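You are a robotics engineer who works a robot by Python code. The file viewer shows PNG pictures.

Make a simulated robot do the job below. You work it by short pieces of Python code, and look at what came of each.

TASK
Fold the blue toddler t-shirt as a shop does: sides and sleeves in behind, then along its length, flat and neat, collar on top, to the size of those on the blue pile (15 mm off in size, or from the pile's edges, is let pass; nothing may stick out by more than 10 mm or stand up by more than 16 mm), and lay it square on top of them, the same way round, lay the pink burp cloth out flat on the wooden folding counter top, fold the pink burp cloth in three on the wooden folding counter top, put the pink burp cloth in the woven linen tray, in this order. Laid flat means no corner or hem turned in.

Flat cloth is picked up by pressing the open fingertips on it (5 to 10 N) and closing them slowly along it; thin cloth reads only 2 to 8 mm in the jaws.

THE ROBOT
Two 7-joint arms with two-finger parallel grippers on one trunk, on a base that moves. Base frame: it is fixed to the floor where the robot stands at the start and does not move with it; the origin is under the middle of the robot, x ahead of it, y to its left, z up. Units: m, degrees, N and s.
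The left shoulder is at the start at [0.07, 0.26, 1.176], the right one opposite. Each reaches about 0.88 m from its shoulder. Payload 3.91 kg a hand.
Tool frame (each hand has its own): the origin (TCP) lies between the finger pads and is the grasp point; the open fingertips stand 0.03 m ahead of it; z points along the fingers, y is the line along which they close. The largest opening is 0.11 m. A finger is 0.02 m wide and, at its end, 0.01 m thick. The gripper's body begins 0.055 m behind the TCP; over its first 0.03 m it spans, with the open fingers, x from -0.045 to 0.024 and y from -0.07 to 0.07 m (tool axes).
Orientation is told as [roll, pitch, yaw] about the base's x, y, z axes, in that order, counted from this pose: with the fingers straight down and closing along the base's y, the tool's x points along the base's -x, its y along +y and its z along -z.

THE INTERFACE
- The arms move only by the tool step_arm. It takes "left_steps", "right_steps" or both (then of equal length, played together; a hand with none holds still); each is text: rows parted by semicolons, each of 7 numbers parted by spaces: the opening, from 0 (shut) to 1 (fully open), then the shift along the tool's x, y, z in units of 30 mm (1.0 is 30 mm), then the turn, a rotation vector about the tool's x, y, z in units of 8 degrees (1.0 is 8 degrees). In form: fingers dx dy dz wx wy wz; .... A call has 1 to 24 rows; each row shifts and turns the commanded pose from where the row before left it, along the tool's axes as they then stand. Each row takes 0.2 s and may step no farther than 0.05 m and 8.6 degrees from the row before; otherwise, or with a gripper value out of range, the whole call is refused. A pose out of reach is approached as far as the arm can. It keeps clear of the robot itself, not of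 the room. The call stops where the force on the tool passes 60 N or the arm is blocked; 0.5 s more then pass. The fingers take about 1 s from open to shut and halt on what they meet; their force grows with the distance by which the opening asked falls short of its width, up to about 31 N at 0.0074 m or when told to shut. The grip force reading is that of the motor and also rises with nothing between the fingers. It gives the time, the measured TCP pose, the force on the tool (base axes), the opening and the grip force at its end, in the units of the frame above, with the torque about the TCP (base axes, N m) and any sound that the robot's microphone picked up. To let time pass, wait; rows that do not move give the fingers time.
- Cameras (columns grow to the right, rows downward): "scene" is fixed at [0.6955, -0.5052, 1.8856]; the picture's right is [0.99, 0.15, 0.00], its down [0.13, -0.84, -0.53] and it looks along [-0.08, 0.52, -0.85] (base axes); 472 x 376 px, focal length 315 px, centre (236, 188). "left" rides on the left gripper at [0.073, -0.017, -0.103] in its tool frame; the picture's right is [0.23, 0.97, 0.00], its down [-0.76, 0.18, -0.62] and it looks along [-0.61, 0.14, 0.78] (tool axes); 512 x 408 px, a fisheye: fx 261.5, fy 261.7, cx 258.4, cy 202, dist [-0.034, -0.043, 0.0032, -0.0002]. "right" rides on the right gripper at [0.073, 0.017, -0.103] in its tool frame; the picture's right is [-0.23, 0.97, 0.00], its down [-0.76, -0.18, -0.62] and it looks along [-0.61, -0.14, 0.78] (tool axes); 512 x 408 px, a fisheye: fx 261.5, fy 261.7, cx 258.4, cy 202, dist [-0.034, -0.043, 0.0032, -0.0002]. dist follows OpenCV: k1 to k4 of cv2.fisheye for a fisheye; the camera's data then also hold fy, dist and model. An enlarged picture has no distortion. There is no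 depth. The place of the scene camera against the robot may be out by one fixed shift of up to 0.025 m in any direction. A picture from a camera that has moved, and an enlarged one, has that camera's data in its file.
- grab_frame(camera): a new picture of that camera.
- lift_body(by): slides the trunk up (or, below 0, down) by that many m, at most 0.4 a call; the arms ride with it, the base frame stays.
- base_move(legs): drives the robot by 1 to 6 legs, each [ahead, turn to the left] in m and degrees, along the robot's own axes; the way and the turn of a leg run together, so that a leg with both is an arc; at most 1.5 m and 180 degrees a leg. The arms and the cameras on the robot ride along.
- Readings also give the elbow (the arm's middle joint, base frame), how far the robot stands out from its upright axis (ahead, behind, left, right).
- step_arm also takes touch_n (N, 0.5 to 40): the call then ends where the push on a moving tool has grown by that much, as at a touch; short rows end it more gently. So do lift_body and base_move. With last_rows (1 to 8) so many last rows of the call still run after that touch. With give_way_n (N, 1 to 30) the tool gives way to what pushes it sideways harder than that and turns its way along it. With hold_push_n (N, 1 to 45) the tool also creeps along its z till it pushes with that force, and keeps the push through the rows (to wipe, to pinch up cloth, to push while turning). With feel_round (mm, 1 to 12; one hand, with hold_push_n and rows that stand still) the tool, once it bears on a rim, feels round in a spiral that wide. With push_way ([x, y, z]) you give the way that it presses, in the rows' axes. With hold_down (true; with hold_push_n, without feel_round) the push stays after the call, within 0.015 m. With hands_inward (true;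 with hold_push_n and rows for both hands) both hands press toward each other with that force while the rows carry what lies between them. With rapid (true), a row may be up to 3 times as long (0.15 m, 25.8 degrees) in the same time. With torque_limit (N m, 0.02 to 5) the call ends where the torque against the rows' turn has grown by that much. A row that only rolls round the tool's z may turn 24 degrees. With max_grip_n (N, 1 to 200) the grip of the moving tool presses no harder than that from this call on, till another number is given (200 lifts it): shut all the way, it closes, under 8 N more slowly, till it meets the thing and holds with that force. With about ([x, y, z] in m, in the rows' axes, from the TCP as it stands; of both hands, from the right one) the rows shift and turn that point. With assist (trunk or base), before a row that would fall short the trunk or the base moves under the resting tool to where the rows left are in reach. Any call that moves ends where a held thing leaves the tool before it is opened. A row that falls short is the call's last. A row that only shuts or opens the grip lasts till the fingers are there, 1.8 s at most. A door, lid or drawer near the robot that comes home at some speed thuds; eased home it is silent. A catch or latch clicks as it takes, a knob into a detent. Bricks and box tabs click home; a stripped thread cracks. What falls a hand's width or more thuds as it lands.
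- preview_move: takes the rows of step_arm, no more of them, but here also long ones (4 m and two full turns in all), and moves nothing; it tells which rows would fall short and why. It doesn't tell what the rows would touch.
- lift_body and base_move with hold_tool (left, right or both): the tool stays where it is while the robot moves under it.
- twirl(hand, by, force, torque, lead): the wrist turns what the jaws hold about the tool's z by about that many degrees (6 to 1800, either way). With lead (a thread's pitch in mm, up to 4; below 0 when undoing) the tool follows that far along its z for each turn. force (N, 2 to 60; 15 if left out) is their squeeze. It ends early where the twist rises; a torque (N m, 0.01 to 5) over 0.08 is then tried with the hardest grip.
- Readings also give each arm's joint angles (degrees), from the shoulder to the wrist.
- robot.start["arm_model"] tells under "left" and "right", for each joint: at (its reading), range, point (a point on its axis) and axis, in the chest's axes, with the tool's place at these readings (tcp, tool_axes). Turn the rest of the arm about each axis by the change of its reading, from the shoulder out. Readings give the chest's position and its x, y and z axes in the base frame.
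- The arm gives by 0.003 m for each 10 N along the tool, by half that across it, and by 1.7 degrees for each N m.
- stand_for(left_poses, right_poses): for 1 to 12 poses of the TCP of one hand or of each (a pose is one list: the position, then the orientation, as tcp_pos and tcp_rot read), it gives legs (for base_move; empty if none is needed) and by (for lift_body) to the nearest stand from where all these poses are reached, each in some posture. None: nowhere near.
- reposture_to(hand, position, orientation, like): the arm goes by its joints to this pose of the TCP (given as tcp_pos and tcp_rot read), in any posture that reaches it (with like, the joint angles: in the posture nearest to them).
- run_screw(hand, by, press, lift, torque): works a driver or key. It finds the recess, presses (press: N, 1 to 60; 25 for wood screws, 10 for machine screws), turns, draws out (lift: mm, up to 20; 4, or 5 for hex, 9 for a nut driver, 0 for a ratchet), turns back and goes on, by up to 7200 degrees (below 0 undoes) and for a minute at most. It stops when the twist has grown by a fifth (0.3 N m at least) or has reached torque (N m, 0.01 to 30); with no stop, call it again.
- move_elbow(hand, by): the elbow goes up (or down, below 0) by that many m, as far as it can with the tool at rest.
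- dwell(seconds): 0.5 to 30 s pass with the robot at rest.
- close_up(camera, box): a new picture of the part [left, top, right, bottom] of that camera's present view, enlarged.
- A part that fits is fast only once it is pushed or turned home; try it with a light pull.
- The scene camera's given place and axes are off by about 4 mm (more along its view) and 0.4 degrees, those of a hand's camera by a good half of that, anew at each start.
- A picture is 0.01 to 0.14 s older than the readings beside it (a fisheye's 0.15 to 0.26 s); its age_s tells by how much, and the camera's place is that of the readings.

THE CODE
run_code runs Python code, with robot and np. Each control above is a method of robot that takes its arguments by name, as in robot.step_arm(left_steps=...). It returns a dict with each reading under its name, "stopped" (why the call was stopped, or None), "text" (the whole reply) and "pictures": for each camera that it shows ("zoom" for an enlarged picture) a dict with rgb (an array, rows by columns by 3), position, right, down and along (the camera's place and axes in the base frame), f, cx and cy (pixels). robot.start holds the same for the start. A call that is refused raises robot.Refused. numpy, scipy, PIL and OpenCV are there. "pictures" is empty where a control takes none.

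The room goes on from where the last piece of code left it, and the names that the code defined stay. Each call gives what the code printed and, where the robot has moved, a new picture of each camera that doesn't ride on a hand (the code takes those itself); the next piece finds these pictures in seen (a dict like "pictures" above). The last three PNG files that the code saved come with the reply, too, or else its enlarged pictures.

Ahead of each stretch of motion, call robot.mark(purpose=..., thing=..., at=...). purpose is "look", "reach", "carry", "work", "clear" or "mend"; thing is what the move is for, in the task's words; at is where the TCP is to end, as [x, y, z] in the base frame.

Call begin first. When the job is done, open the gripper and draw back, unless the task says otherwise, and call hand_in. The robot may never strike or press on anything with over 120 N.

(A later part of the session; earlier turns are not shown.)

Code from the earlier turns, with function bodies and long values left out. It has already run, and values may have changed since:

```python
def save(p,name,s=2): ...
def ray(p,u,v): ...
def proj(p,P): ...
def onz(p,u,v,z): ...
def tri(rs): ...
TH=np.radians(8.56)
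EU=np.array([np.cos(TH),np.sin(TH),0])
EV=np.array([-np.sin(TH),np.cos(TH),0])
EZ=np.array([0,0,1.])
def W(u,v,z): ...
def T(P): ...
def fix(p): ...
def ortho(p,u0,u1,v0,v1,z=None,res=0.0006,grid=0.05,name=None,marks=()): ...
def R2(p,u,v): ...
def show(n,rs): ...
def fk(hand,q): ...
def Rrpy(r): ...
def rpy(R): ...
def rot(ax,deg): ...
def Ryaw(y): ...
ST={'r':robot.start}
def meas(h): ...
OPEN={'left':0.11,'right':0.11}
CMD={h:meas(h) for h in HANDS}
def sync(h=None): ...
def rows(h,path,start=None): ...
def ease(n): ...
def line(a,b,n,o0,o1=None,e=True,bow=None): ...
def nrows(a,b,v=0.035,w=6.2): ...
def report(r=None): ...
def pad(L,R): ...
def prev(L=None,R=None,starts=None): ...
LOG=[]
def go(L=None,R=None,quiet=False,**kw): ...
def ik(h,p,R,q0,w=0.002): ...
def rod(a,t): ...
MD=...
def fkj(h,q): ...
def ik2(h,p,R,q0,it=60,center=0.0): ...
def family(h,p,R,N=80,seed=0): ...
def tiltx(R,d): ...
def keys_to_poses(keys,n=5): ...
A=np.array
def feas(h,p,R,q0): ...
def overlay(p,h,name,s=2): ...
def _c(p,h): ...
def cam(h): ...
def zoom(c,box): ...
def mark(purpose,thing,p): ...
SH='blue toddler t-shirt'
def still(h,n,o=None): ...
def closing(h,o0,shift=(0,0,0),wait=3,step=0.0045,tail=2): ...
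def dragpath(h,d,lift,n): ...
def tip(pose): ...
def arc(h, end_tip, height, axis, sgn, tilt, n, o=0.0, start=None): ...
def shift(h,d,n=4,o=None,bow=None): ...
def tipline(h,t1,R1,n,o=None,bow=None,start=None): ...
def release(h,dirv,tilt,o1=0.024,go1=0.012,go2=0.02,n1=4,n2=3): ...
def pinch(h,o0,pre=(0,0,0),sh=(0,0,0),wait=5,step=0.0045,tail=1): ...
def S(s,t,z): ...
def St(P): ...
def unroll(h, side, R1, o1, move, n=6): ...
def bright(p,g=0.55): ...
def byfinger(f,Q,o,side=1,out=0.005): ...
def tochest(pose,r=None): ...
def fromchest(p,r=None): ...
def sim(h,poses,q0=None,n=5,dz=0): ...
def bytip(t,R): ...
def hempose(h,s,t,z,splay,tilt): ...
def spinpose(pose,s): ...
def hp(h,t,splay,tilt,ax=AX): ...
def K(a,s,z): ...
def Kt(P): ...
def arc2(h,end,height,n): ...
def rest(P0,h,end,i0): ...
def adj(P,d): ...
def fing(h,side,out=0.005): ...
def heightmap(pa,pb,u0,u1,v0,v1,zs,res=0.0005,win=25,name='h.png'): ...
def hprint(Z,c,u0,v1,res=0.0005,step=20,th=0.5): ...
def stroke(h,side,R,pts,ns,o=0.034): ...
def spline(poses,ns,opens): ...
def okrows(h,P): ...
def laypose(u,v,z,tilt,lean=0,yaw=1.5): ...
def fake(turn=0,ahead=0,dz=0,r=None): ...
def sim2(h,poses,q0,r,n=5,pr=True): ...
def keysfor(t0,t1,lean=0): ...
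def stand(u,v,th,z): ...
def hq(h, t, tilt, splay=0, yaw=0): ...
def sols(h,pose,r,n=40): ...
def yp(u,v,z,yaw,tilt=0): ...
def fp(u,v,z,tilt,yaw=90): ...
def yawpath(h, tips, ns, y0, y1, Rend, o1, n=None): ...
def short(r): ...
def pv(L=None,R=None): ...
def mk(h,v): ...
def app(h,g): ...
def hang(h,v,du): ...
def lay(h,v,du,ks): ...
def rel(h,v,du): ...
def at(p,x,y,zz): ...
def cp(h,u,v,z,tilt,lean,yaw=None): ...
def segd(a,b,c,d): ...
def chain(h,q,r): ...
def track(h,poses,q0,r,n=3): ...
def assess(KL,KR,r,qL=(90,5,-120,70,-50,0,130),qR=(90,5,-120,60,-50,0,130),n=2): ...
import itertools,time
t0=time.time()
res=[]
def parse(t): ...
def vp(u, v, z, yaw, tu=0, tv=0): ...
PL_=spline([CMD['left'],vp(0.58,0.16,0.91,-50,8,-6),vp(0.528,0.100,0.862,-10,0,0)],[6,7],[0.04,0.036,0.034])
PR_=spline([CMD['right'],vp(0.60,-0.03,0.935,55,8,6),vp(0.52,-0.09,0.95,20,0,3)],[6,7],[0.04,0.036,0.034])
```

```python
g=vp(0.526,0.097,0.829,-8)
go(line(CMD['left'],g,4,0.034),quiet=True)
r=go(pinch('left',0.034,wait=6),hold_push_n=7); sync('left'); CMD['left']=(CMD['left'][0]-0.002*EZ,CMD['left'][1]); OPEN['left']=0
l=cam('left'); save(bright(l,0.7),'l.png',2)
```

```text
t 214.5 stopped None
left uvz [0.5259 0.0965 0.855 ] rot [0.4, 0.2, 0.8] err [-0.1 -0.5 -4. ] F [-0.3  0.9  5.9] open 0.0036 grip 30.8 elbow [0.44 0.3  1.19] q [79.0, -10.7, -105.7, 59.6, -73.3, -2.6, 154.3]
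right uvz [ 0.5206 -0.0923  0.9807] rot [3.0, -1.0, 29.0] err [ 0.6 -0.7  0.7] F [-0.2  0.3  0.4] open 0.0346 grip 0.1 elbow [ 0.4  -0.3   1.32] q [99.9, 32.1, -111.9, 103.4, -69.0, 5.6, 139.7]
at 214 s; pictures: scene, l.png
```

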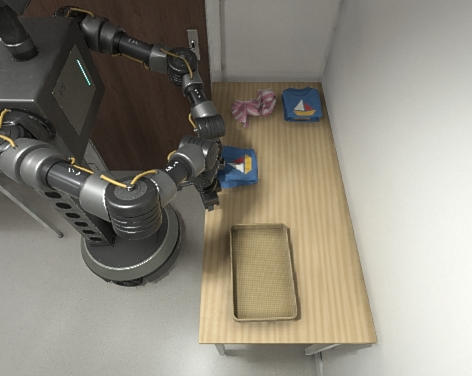

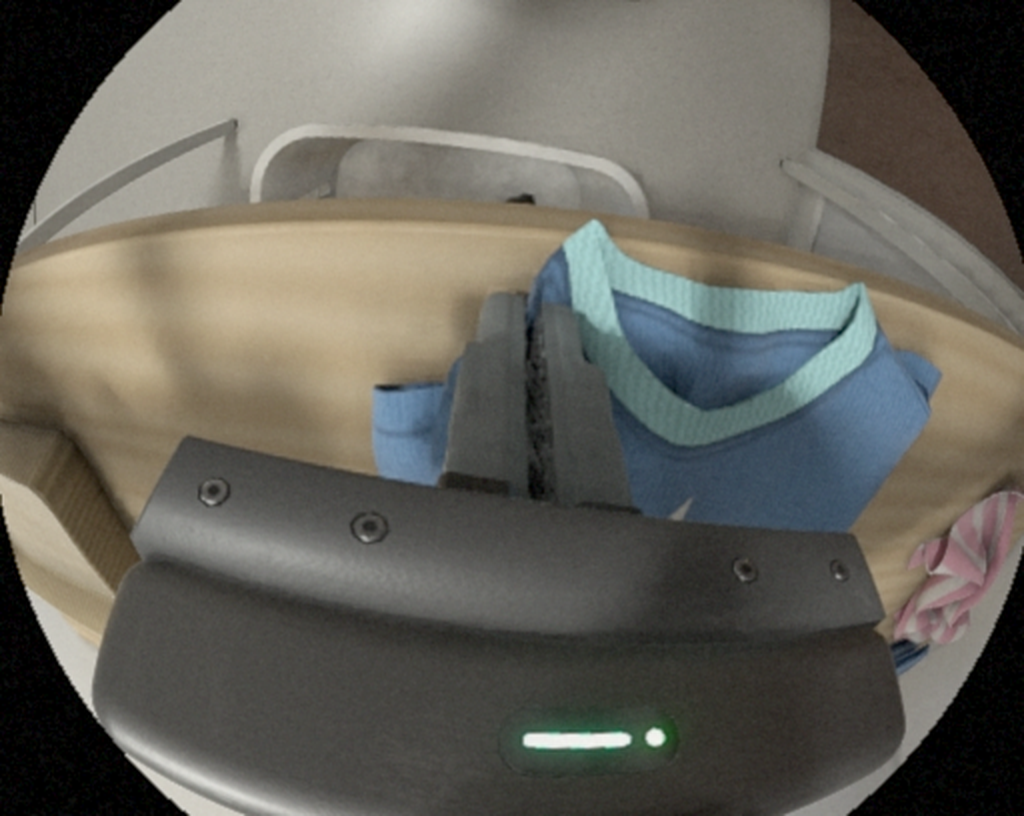

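```python
PL_=spline([CMD['left'],vp(0.542,0.11,0.885,-18),vp(0.595,0.165,0.945,-45),vp(0.640,0.225,0.945,-75,5)],[3,4,5],[0]*4)
PR_=still('right',4)+spline([CMD['right'],vp(0.545,0.01,0.915,14,0,4),vp(0.555,0.078,0.868,10,0,3)],[4,4],[0.034]*3)
print(okrows('left',PL_),okrows('right',PR_),pv(PL_,PR_))
if pv(PL_,PR_)=='OK':
    mark('mend',SH,PL_[-1][0]); go(PL_,PR_)
    l=cam('left'); save(bright(l,0.7),'l.png',2)
    r_=cam('right'); save(bright(r_,0.7),'r.png',2)
    zr=zoom('right',[170,20,350,200]); ortho(zr,0.50,0.62,0.02,0.14,z=0.827,res=0.00015,grid=0.01,name='o.png')
```

```text
(np.float64(0.0283), np.float64(6.75)) (np.float64(0.0325), np.float64(1.52)) OK
t 217.4 stopped None
left uvz [0.6385 0.2253 0.9734] rot [4.5, -1.7, -66.7] err [ 1.2  0.3 -1.5] F [-0.3  0.2  0.3] open 0.0032 grip 31.6 elbow [0.45 0.38 1.32] q [100.6, 2.0, -123.7, 67.5, -60.1, 17.9, 83.9]
right uvz [0.5552 0.0764 0.8987] rot [2.9, -0.3, 18.7] err [ 0.2 -0.   0.7] F [-0.3  0.2  0.4] open 0.0346 grip 0.1 elbow [ 0.45 -0.13  1.25] q [88.3, 5.7, -110.8, 77.7, -66.4, 3.8, 152.4]
at 218 s; pictures: scene, l.png, r.png, o.png
```

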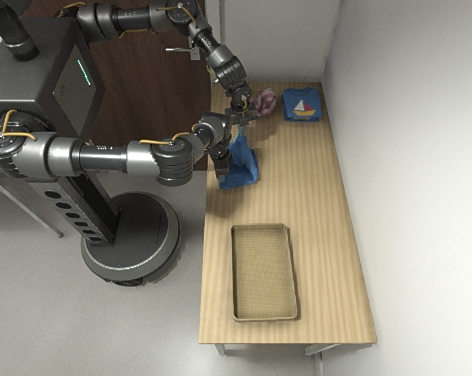

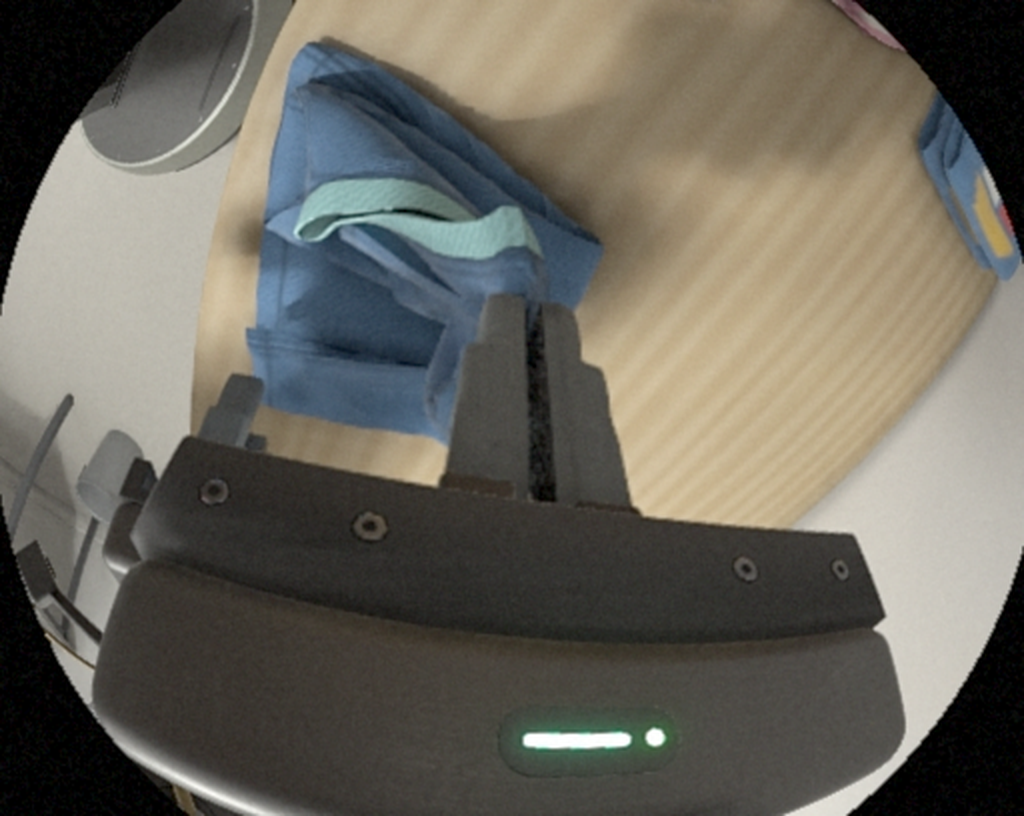

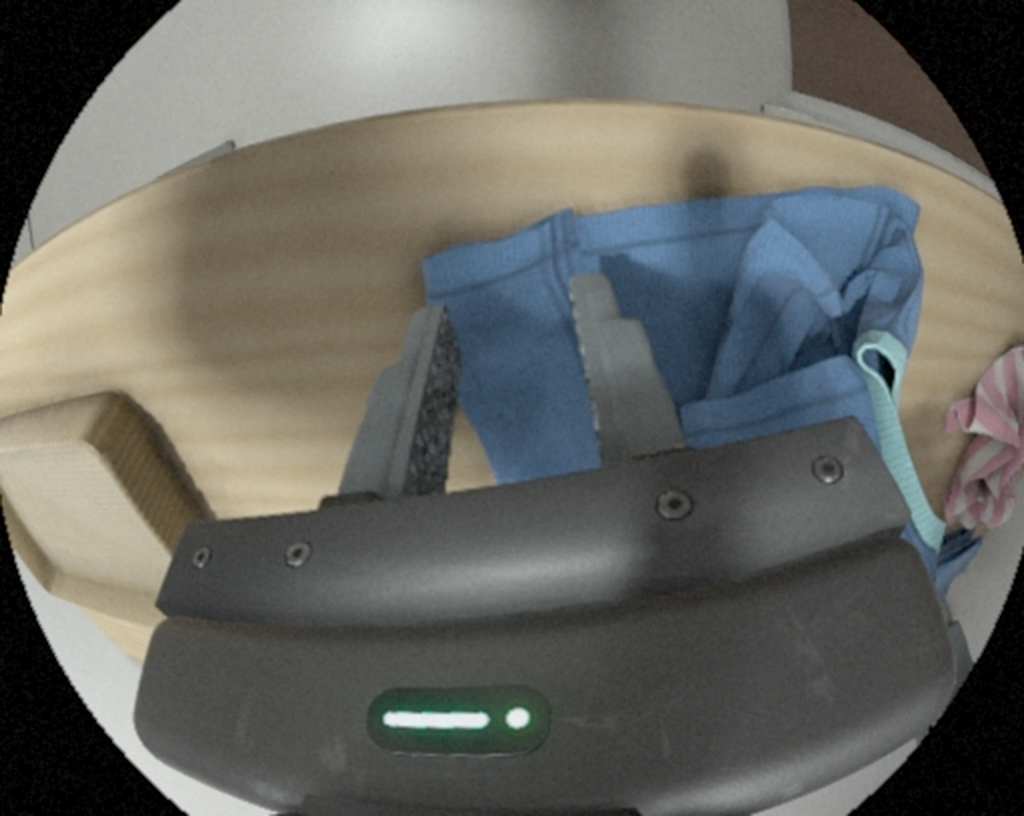

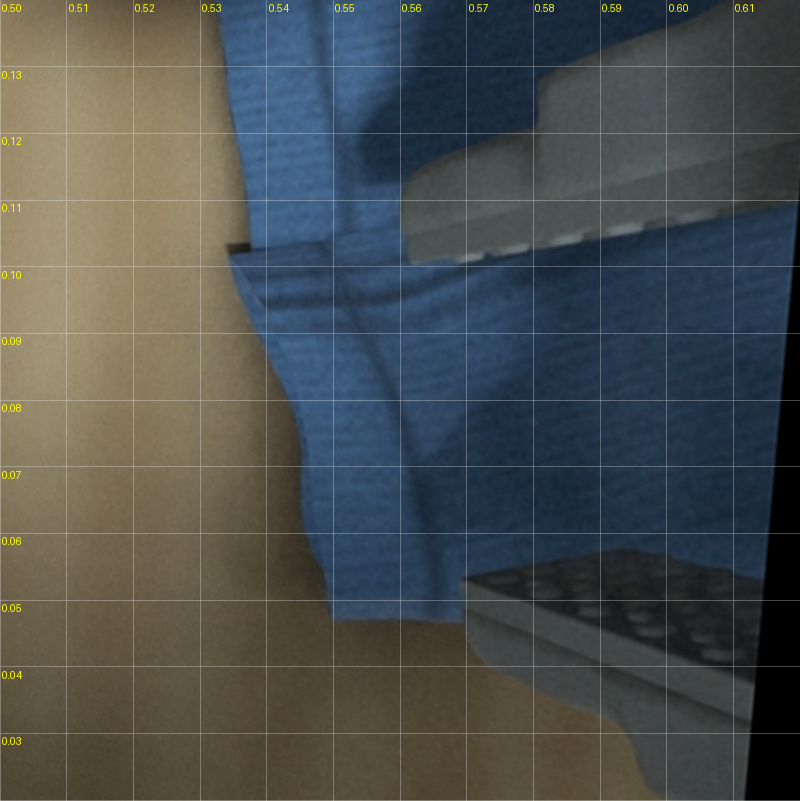

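```python
g=vp(0.562,0.070,0.829,10,0,1)
mark('mend',SH,g[0])
go(None,line(CMD['right'],g,4,0.034),quiet=True)
r=go(None,pinch('right',0.034,wait=6),hold_push_n=7); sync('right'); CMD['right']=(CMD['right'][0]-0.002*EZ,CMD['right'][1]); OPEN['right']=0
PL_=spline([CMD['left'],vp(0.60,0.27,1.01,-85,2),vp(0.52,0.305,1.10,-90),vp(0.47,0.305,1.17,-90)],[5,5,5],[0]*4)
PR_=spline([CMD['right'],vp(0.555,0.05,0.90,35),vp(0.51,0.0,1.05,68),vp(0.47,-0.025,1.17,90)],[5,5,5],[0]*4)
print(okrows('left',PL_),okrows('right',PR_),pv(PL_,PR_))
print([round(float(np.linalg.norm(tip(a[:2])-tip(b[:2]))),3) for a,b in zip(PL_,PR_)])
```

```text
t 223.1 stopped None
left uvz [0.6378 0.2254 0.9738] rot [4.5, -1.7, -66.6] err [ 0.4  0.4 -1.1] F [-0.1  0.2  0.1] open 0.0032 grip 31.1 elbow [0.45 0.38 1.32] q [99.8, 1.9, -123.9, 67.1, -59.7, 17.5, 83.9]
right uvz [0.5624 0.0702 0.8545] rot [1.0, -0.3, 19.0] err [ 0.4  0.7 -4.5] F [-0.5  0.7  7.1] open 0.0048 grip 31.0 elbow [ 0.45 -0.12  1.22] q [83.3, 3.1, -114.4, 69.6, -63.5, 2.4, 147.5]
(np.float64(0.0275), np.float64(2.09)) (np.float64(0.0367), np.float64(6.6)) OK
[0.216, 0.223, 0.232, 0.241, 0.25, 0.26, 0.272, 0.286, 0.3, 0.309, 0.315, 0.32, 0.324, 0.328, 0.33]
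at 223 s; pictures: scene
```

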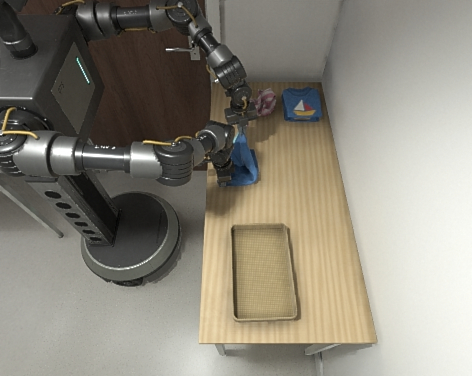

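```python
PL_=spline([CMD['left'],vp(0.60,0.27,1.01,-85,2),vp(0.52,0.305,1.10,-90),vp(0.46,0.31,1.16,-90)],[5,5,5],[0]*4)
PR_=spline([CMD['right'],vp(0.555,0.05,0.90,35),vp(0.51,0.0,1.05,68),vp(0.46,-0.03,1.16,90)],[5,5,5],[0]*4)
if pv(PL_,PR_)=='OK':
    mark('mend',SH,PL_[-1][0]); go(PL_,PR_)
    l=cam('left'); save(bright(l,0.7),'l.png',2)
    r_=cam('right'); save(bright(r_,0.7),'r.png',2)
    z=zoom('scene',[130,70,270,210]); save(bright(z,0.8),'z.png',2)
```

```text
t 226.6 stopped None
left uvz [0.4615 0.3116 1.1883] rot [-0.3, -0.5, -81.4] err [ 1.5  1.6 -1.7] F [-0.1 -0.1 -0.2] open 0.0032 grip 30.9 elbow [0.36 0.54 1.49] q [129.2, 25.5, -110.3, 116.6, -71.3, 30.6, 90.5]
right uvz [ 0.4601 -0.0301  1.1897] rot [0.1, 0.1, 98.2] err [ 0.1 -0.1 -0.3] F [ 0.   0.2 -0.4] open 0.0043 grip 31.5 elbow [ 0.36 -0.25  1.49] q [129.1, 24.0, -109.9, 115.6, -71.8, 30.7, 90.1]
at 228 s; pictures: scene, l.png, r.png, z.png
```

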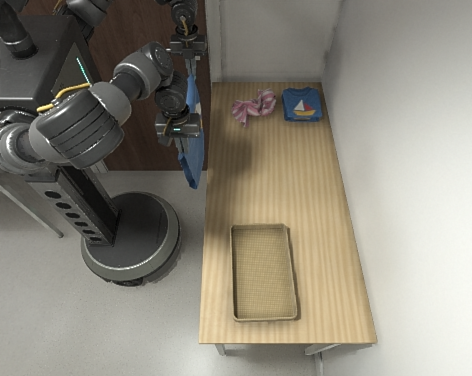

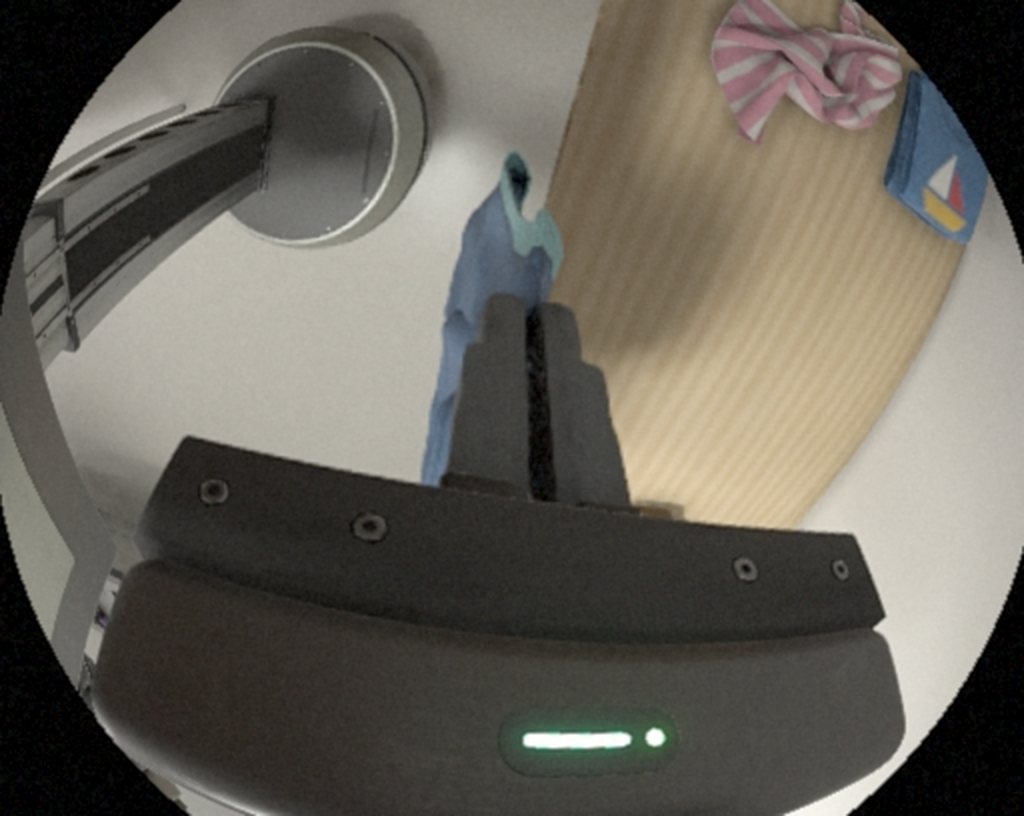

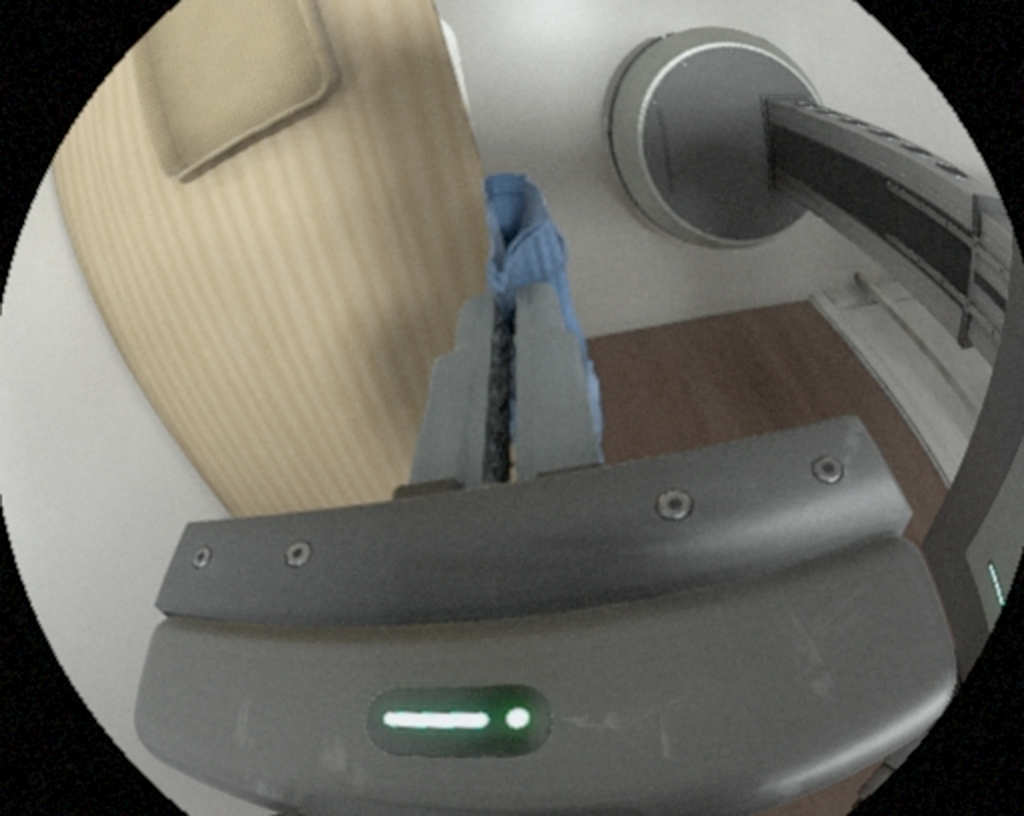

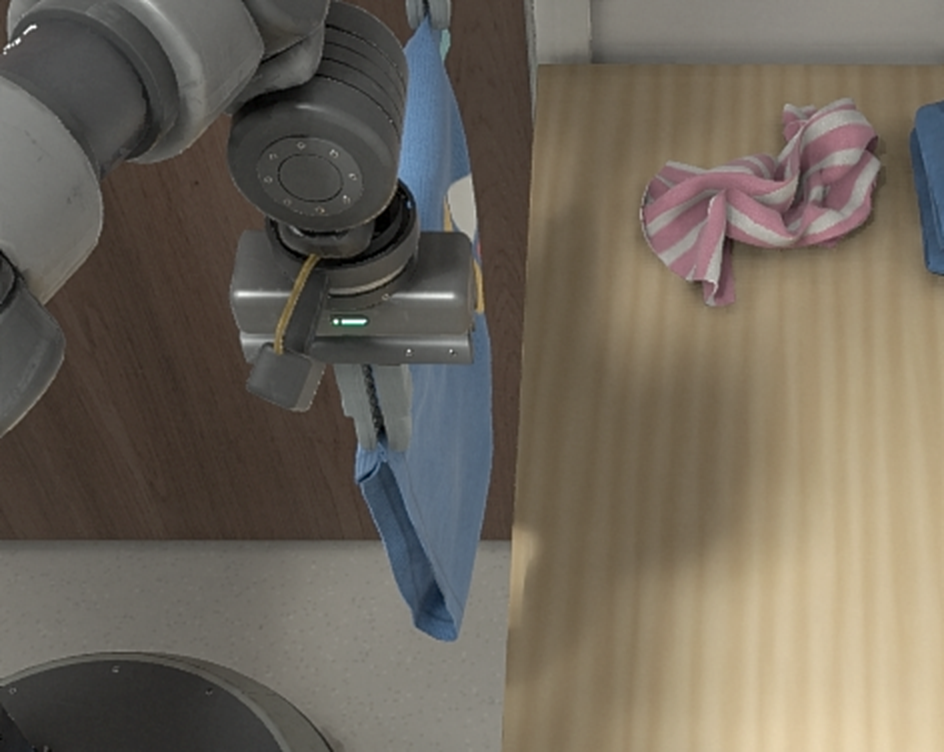

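```python
PL_=spline([CMD['left'],vp(0.458,0.305,1.03,-90),vp(0.50,0.305,0.945,-90)],[5,4],[0]*3)
PR_=spline([CMD['right'],vp(0.458,-0.040,1.03,90),vp(0.50,-0.040,0.945,90)],[5,4],[0]*3)
if pv(PL_,PR_)=='OK':
    mark('mend',SH,W(0.86,0.305,0.865)); go(PL_,PR_)
    r=robot.base_move(legs=[[0.23,0.5]]); ST['r']=r; LOG.append(r['text']); sync(); report()
    b=r['robot x, y, heading']; print(b, np.round(T(A([b[0],b[1],0])),3), b[2]-np.degrees(TH), r['chest position'])
    l=cam('left'); save(bright(l,0.7),'l.png',2)
    r_=cam('right'); save(bright(r_,0.7),'r.png',2)
```

```text
t 230.3 stopped None
left uvz [0.5007 0.3052 0.973 ] rot [-0.3, -0.5, -81.4] err [ 0.7  0.2 -2. ] F [-0.1 -0.5 -0.3] open 0.0032 grip 30.9 elbow [0.44 0.51 1.35] q [104.0, 20.5, -121.5, 107.3, -60.5, 5.4, 85.0]
right uvz [ 0.5002 -0.0401  0.974 ] rot [0.3, 0.1, 98.5] err [ 0.2 -0.1 -1. ] F [-0.2  0.6  0. ] open 0.0043 grip 31.1 elbow [ 0.43 -0.24  1.35] q [103.9, 21.4, -121.3, 106.9, -61.6, 5.5, 82.8]
t 232.6 stopped None
left uvz [0.7377 0.3036 0.9726] rot [-0.4, -0.5, -81.4] err [0. 0. 0.] F [-0.5 -0.4  0. ] open 0.0032 grip 31.0 elbow [0.67 0.5  1.35] q [104.1, 20.6, -121.5, 107.2, -60.5, 5.5, 84.9]
right uvz [ 0.7361 -0.042   0.9731] rot [0.4, 0.1, 98.4] err [0. 0. 0.] F [ 0.4  0.4 -0.2] open 0.0043 grip 30.9 elbow [ 0.66 -0.24  1.35] q [103.9, 21.4, -121.3, 106.9, -61.6, 5.4, 82.8]
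[0.2191, 0.1696, 7.9] [0.242 0.135 0.   ] -0.6600000000000001 [0.2194, 0.1745, 1.2771]
at 233 s; pictures: scene, l.png, r.png
```

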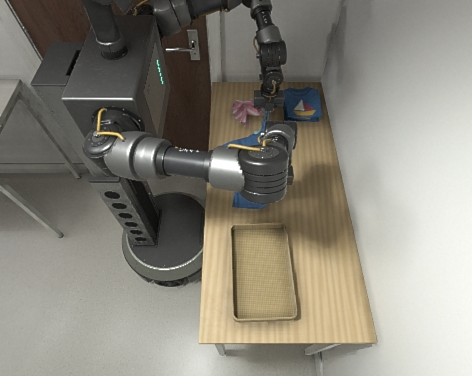

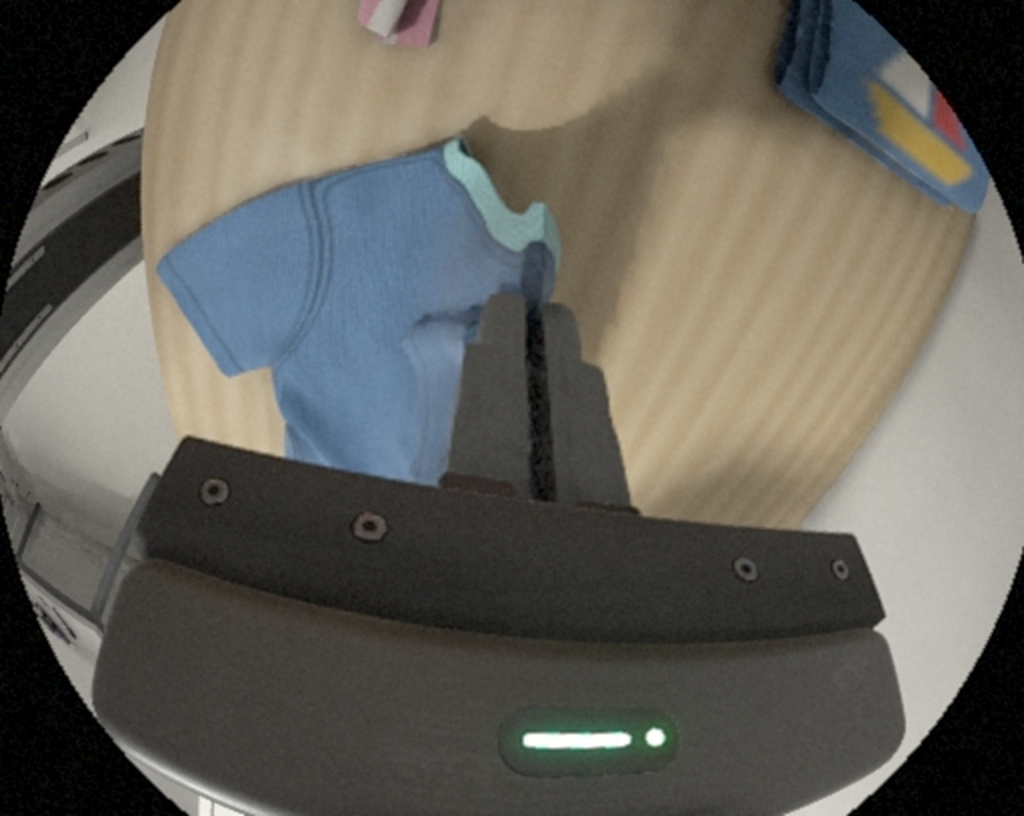

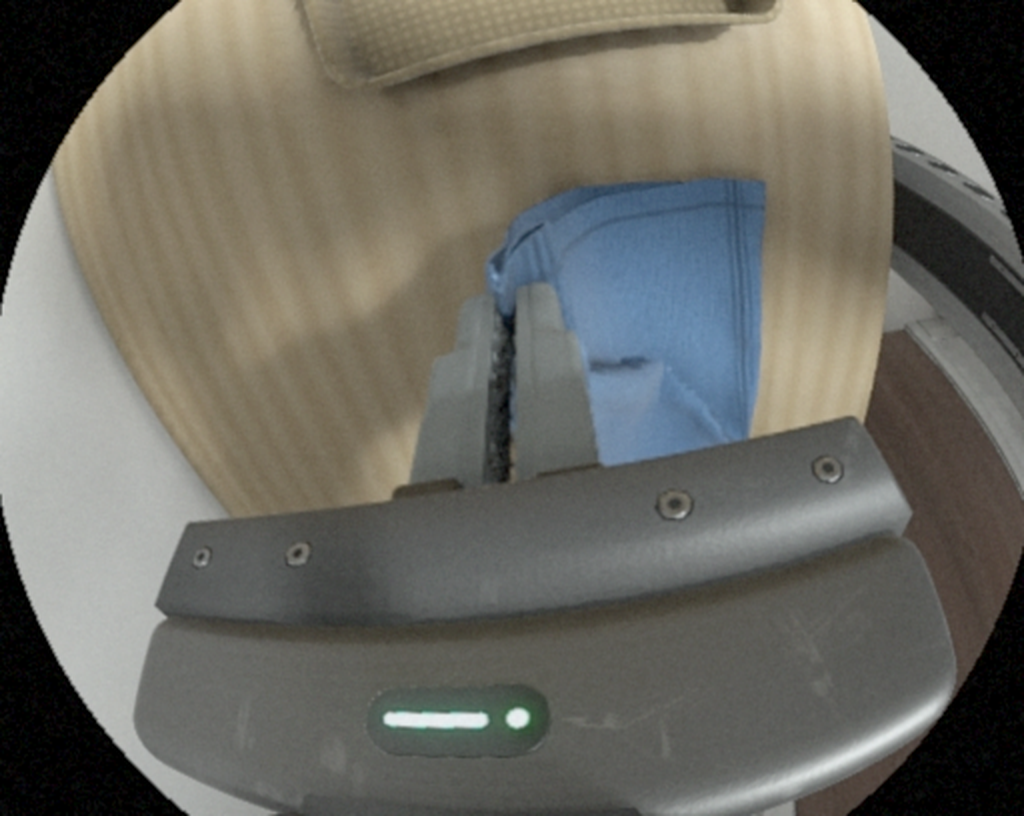

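```python
PL_=spline([CMD['left'],vp(0.795,0.3035,0.880,-90,-6),vp(0.838,0.3035,0.838,-90,-10)],[4,4],[0]*3)
PR_=spline([CMD['right'],vp(0.795,-0.042,0.880,90,-6),vp(0.838,-0.042,0.838,90,-10)],[4,4],[0]*3)
def rel2(P,v,yaw):
    return P+[(*vp(0.842,v,0.839,yaw,-8),0.016),(*vp(0.851,v,0.841,yaw,-4),0.03),(*vp(0.862,v,0.848,yaw,0),0.034),(*vp(0.862,v,0.875,yaw,2),0.034)]
PL_=rel2(PL_,0.3035,-90); PR_=rel2(PR_,-0.042,90)
PL_+=spline([PL_[-1][:2],vp(0.72,0.28,0.925,-80),vp(0.57,0.235,0.89,-62)],[6,6],[0.034]*3)
PR_+=spline([PR_[-1][:2],vp(0.73,-0.04,0.925,90),vp(0.62,-0.03,0.89,90)],[6,6],[0.034]*3)
print(len(PL_),okrows('left',PL_),pv(PL_,PR_))
if pv(PL_,PR_)=='OK':
    mark('mend',SH,PL_[-1][0]); go(PL_,PR_)
    l=cam('left'); save(bright(l,0.7),'l.png',2)
    r_=cam('right'); save(bright(r_,0.7),'r.png',2)
    z=zoom('scene',[195,105,325,215]); ortho(z,0.48,0.95,-0.10,0.40,z=0.823,res=0.0005,grid=0.05,name='o.png')
```

```text
24 (np.float64(0.032), np.float64(4.0)) OK
t 239.0 stopped None
left uvz [0.5683 0.2348 0.9212] rot [0.3, 0.0, -53.5] err [-1.7 -0.2  1.2] F [-0.2  0.1  0.1] open 0.0336 grip 0.0 elbow [0.69 0.41 1.27] q [90.0, 7.0, -114.9, 130.8, -70.9, -16.2, 149.6]
right uvz [ 0.6183 -0.0301  0.9209] rot [-0.1, 0.1, 98.5] err [-1.7 -0.1  0.9] F [0.  0.3 0.4] open 0.0339 grip 0.1 elbow [ 0.67 -0.24  1.28] q [92.5, 21.3, -117.8, 126.7, -66.7, -13.8, 101.6]
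at 239 s; pictures: scene, l.png, r.png, o.png
```

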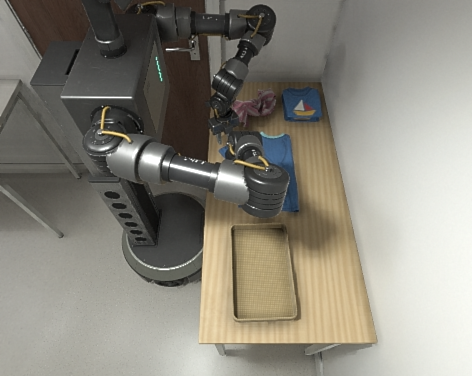

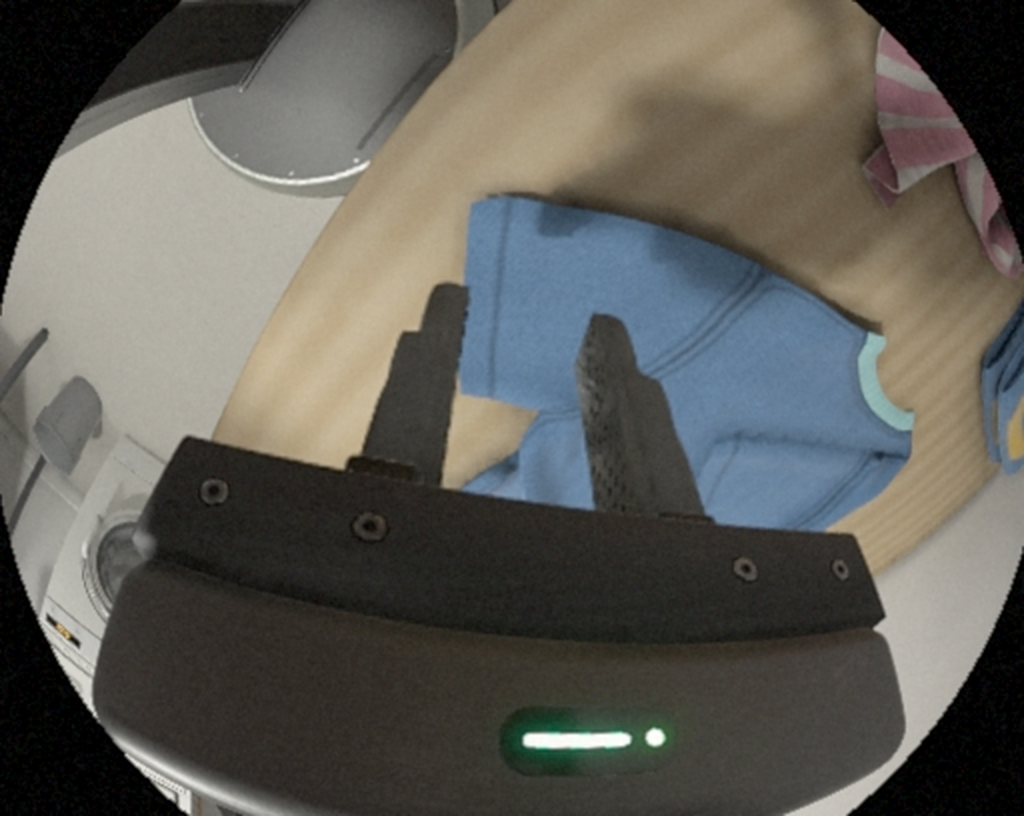

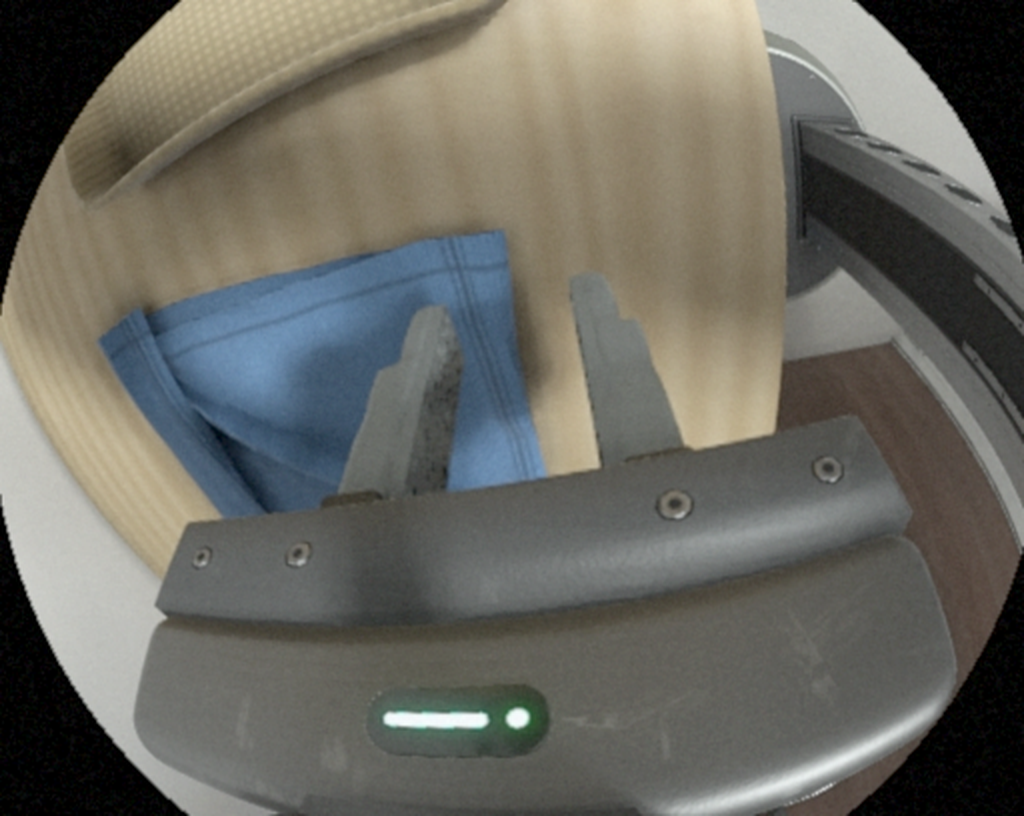

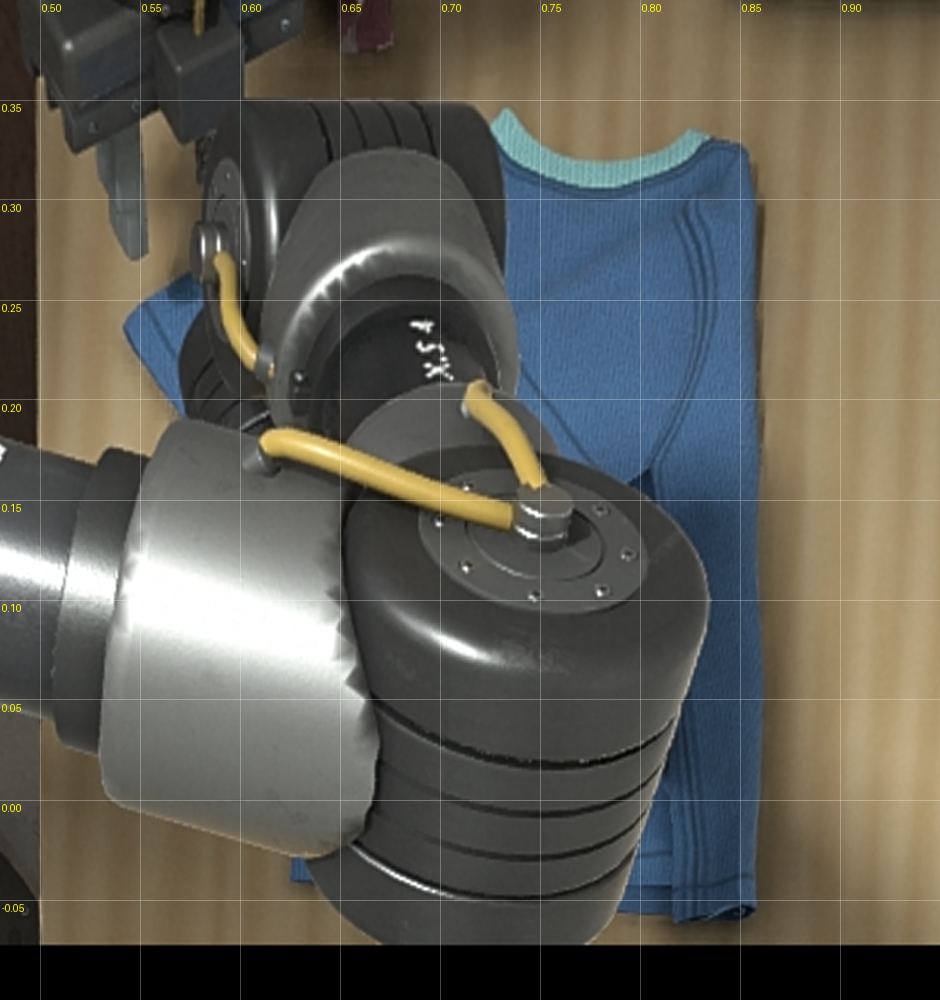

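```python
zl=zoom('left',[220,80,470,290]); ortho(zl,0.52,0.90,0.08,0.38,z=0.824,res=0.0004,grid=0.05,name='o.png')
zr=zoom('right',[40,100,290,290]); save(bright(zr,0.8),'zr.png',2)
z=zoom('scene',[262,125,322,220]); save(bright(z,0.8),'z.png',2)
```

```text
at 239 s; pictures: o.png, zr.png, z.png
```

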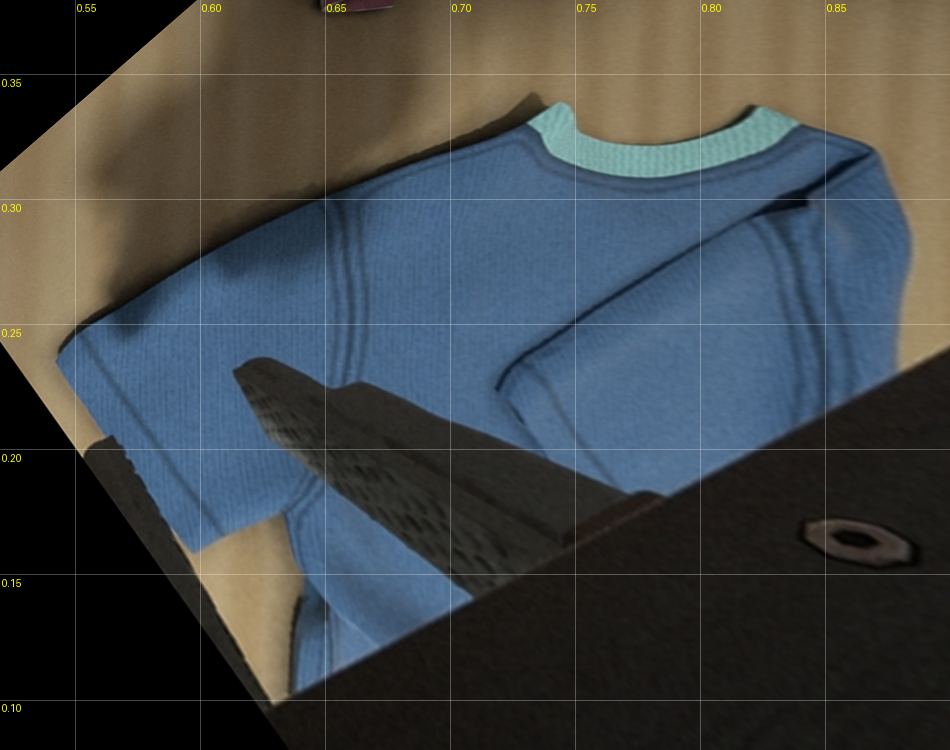

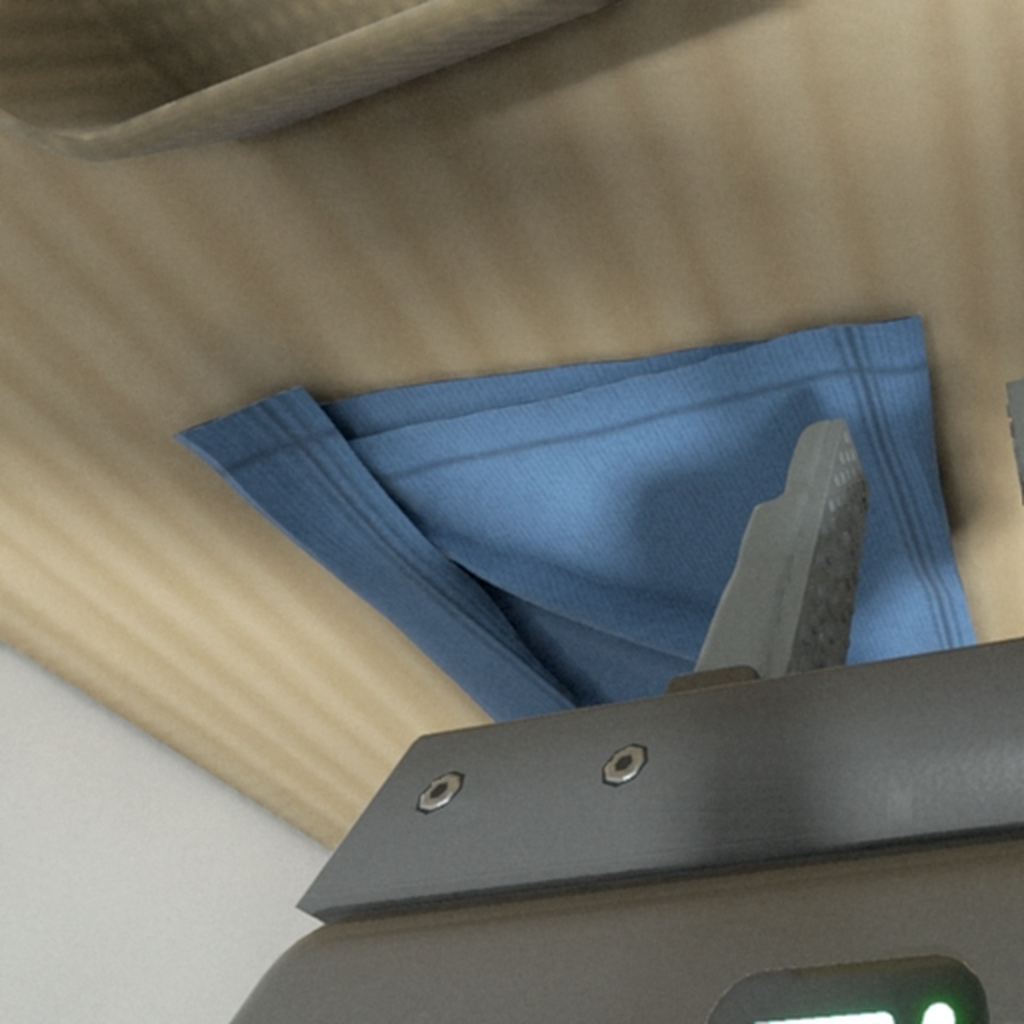

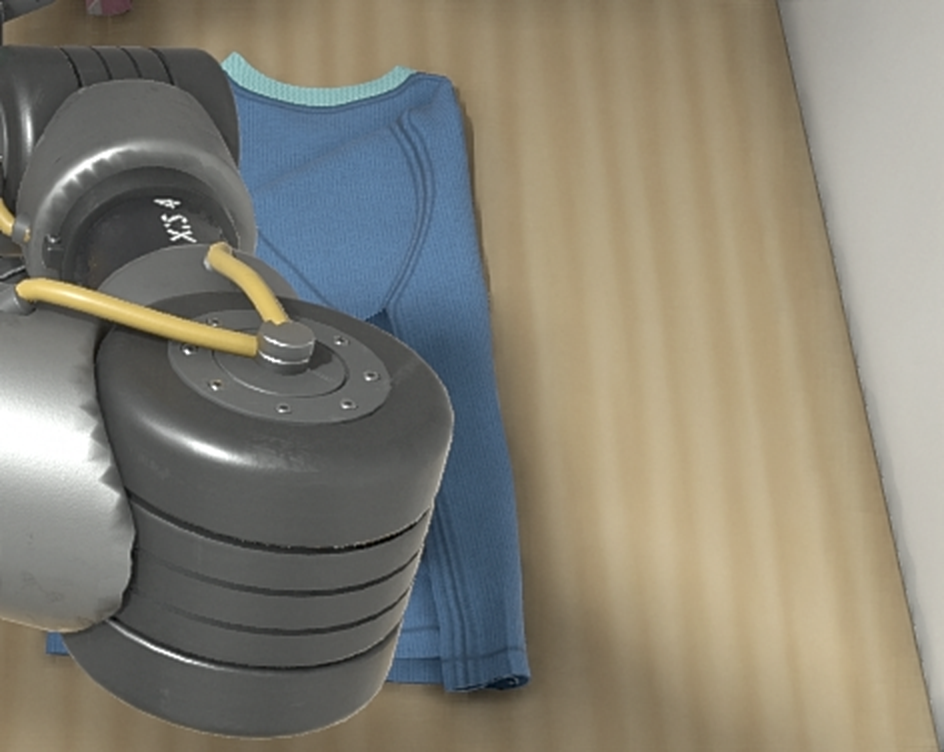

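```python
px=proj(fix(cam('scene')),A([W(0.84,-0.055,0.83)]))[0]; print(px)
z=zoom('scene',[px[0]-20,px[1]-20,px[0]+20,px[1]+12]); save(bright(z,0.7),'z.png',2)
px=proj(r_,A([W(0.84,-0.055,0.83)]))[0]; print(px)
zr=zoom('right',[px[0]-40,px[1]-35,px[0]+45,px[1]+50]); save(bright(zr,0.7),'zr.png',2)
zr2=zoom('right',[40,100,290,290]); ortho(zr2,0.58,0.90,-0.09,0.12,z=0.824,res=0.0003,grid=0.02,name='o.png')
```

```text
[294.98882844 210.06769808]
[ 58.63026893 164.34610046]
at 239 s; pictures: z.png, zr.png, o.png
```

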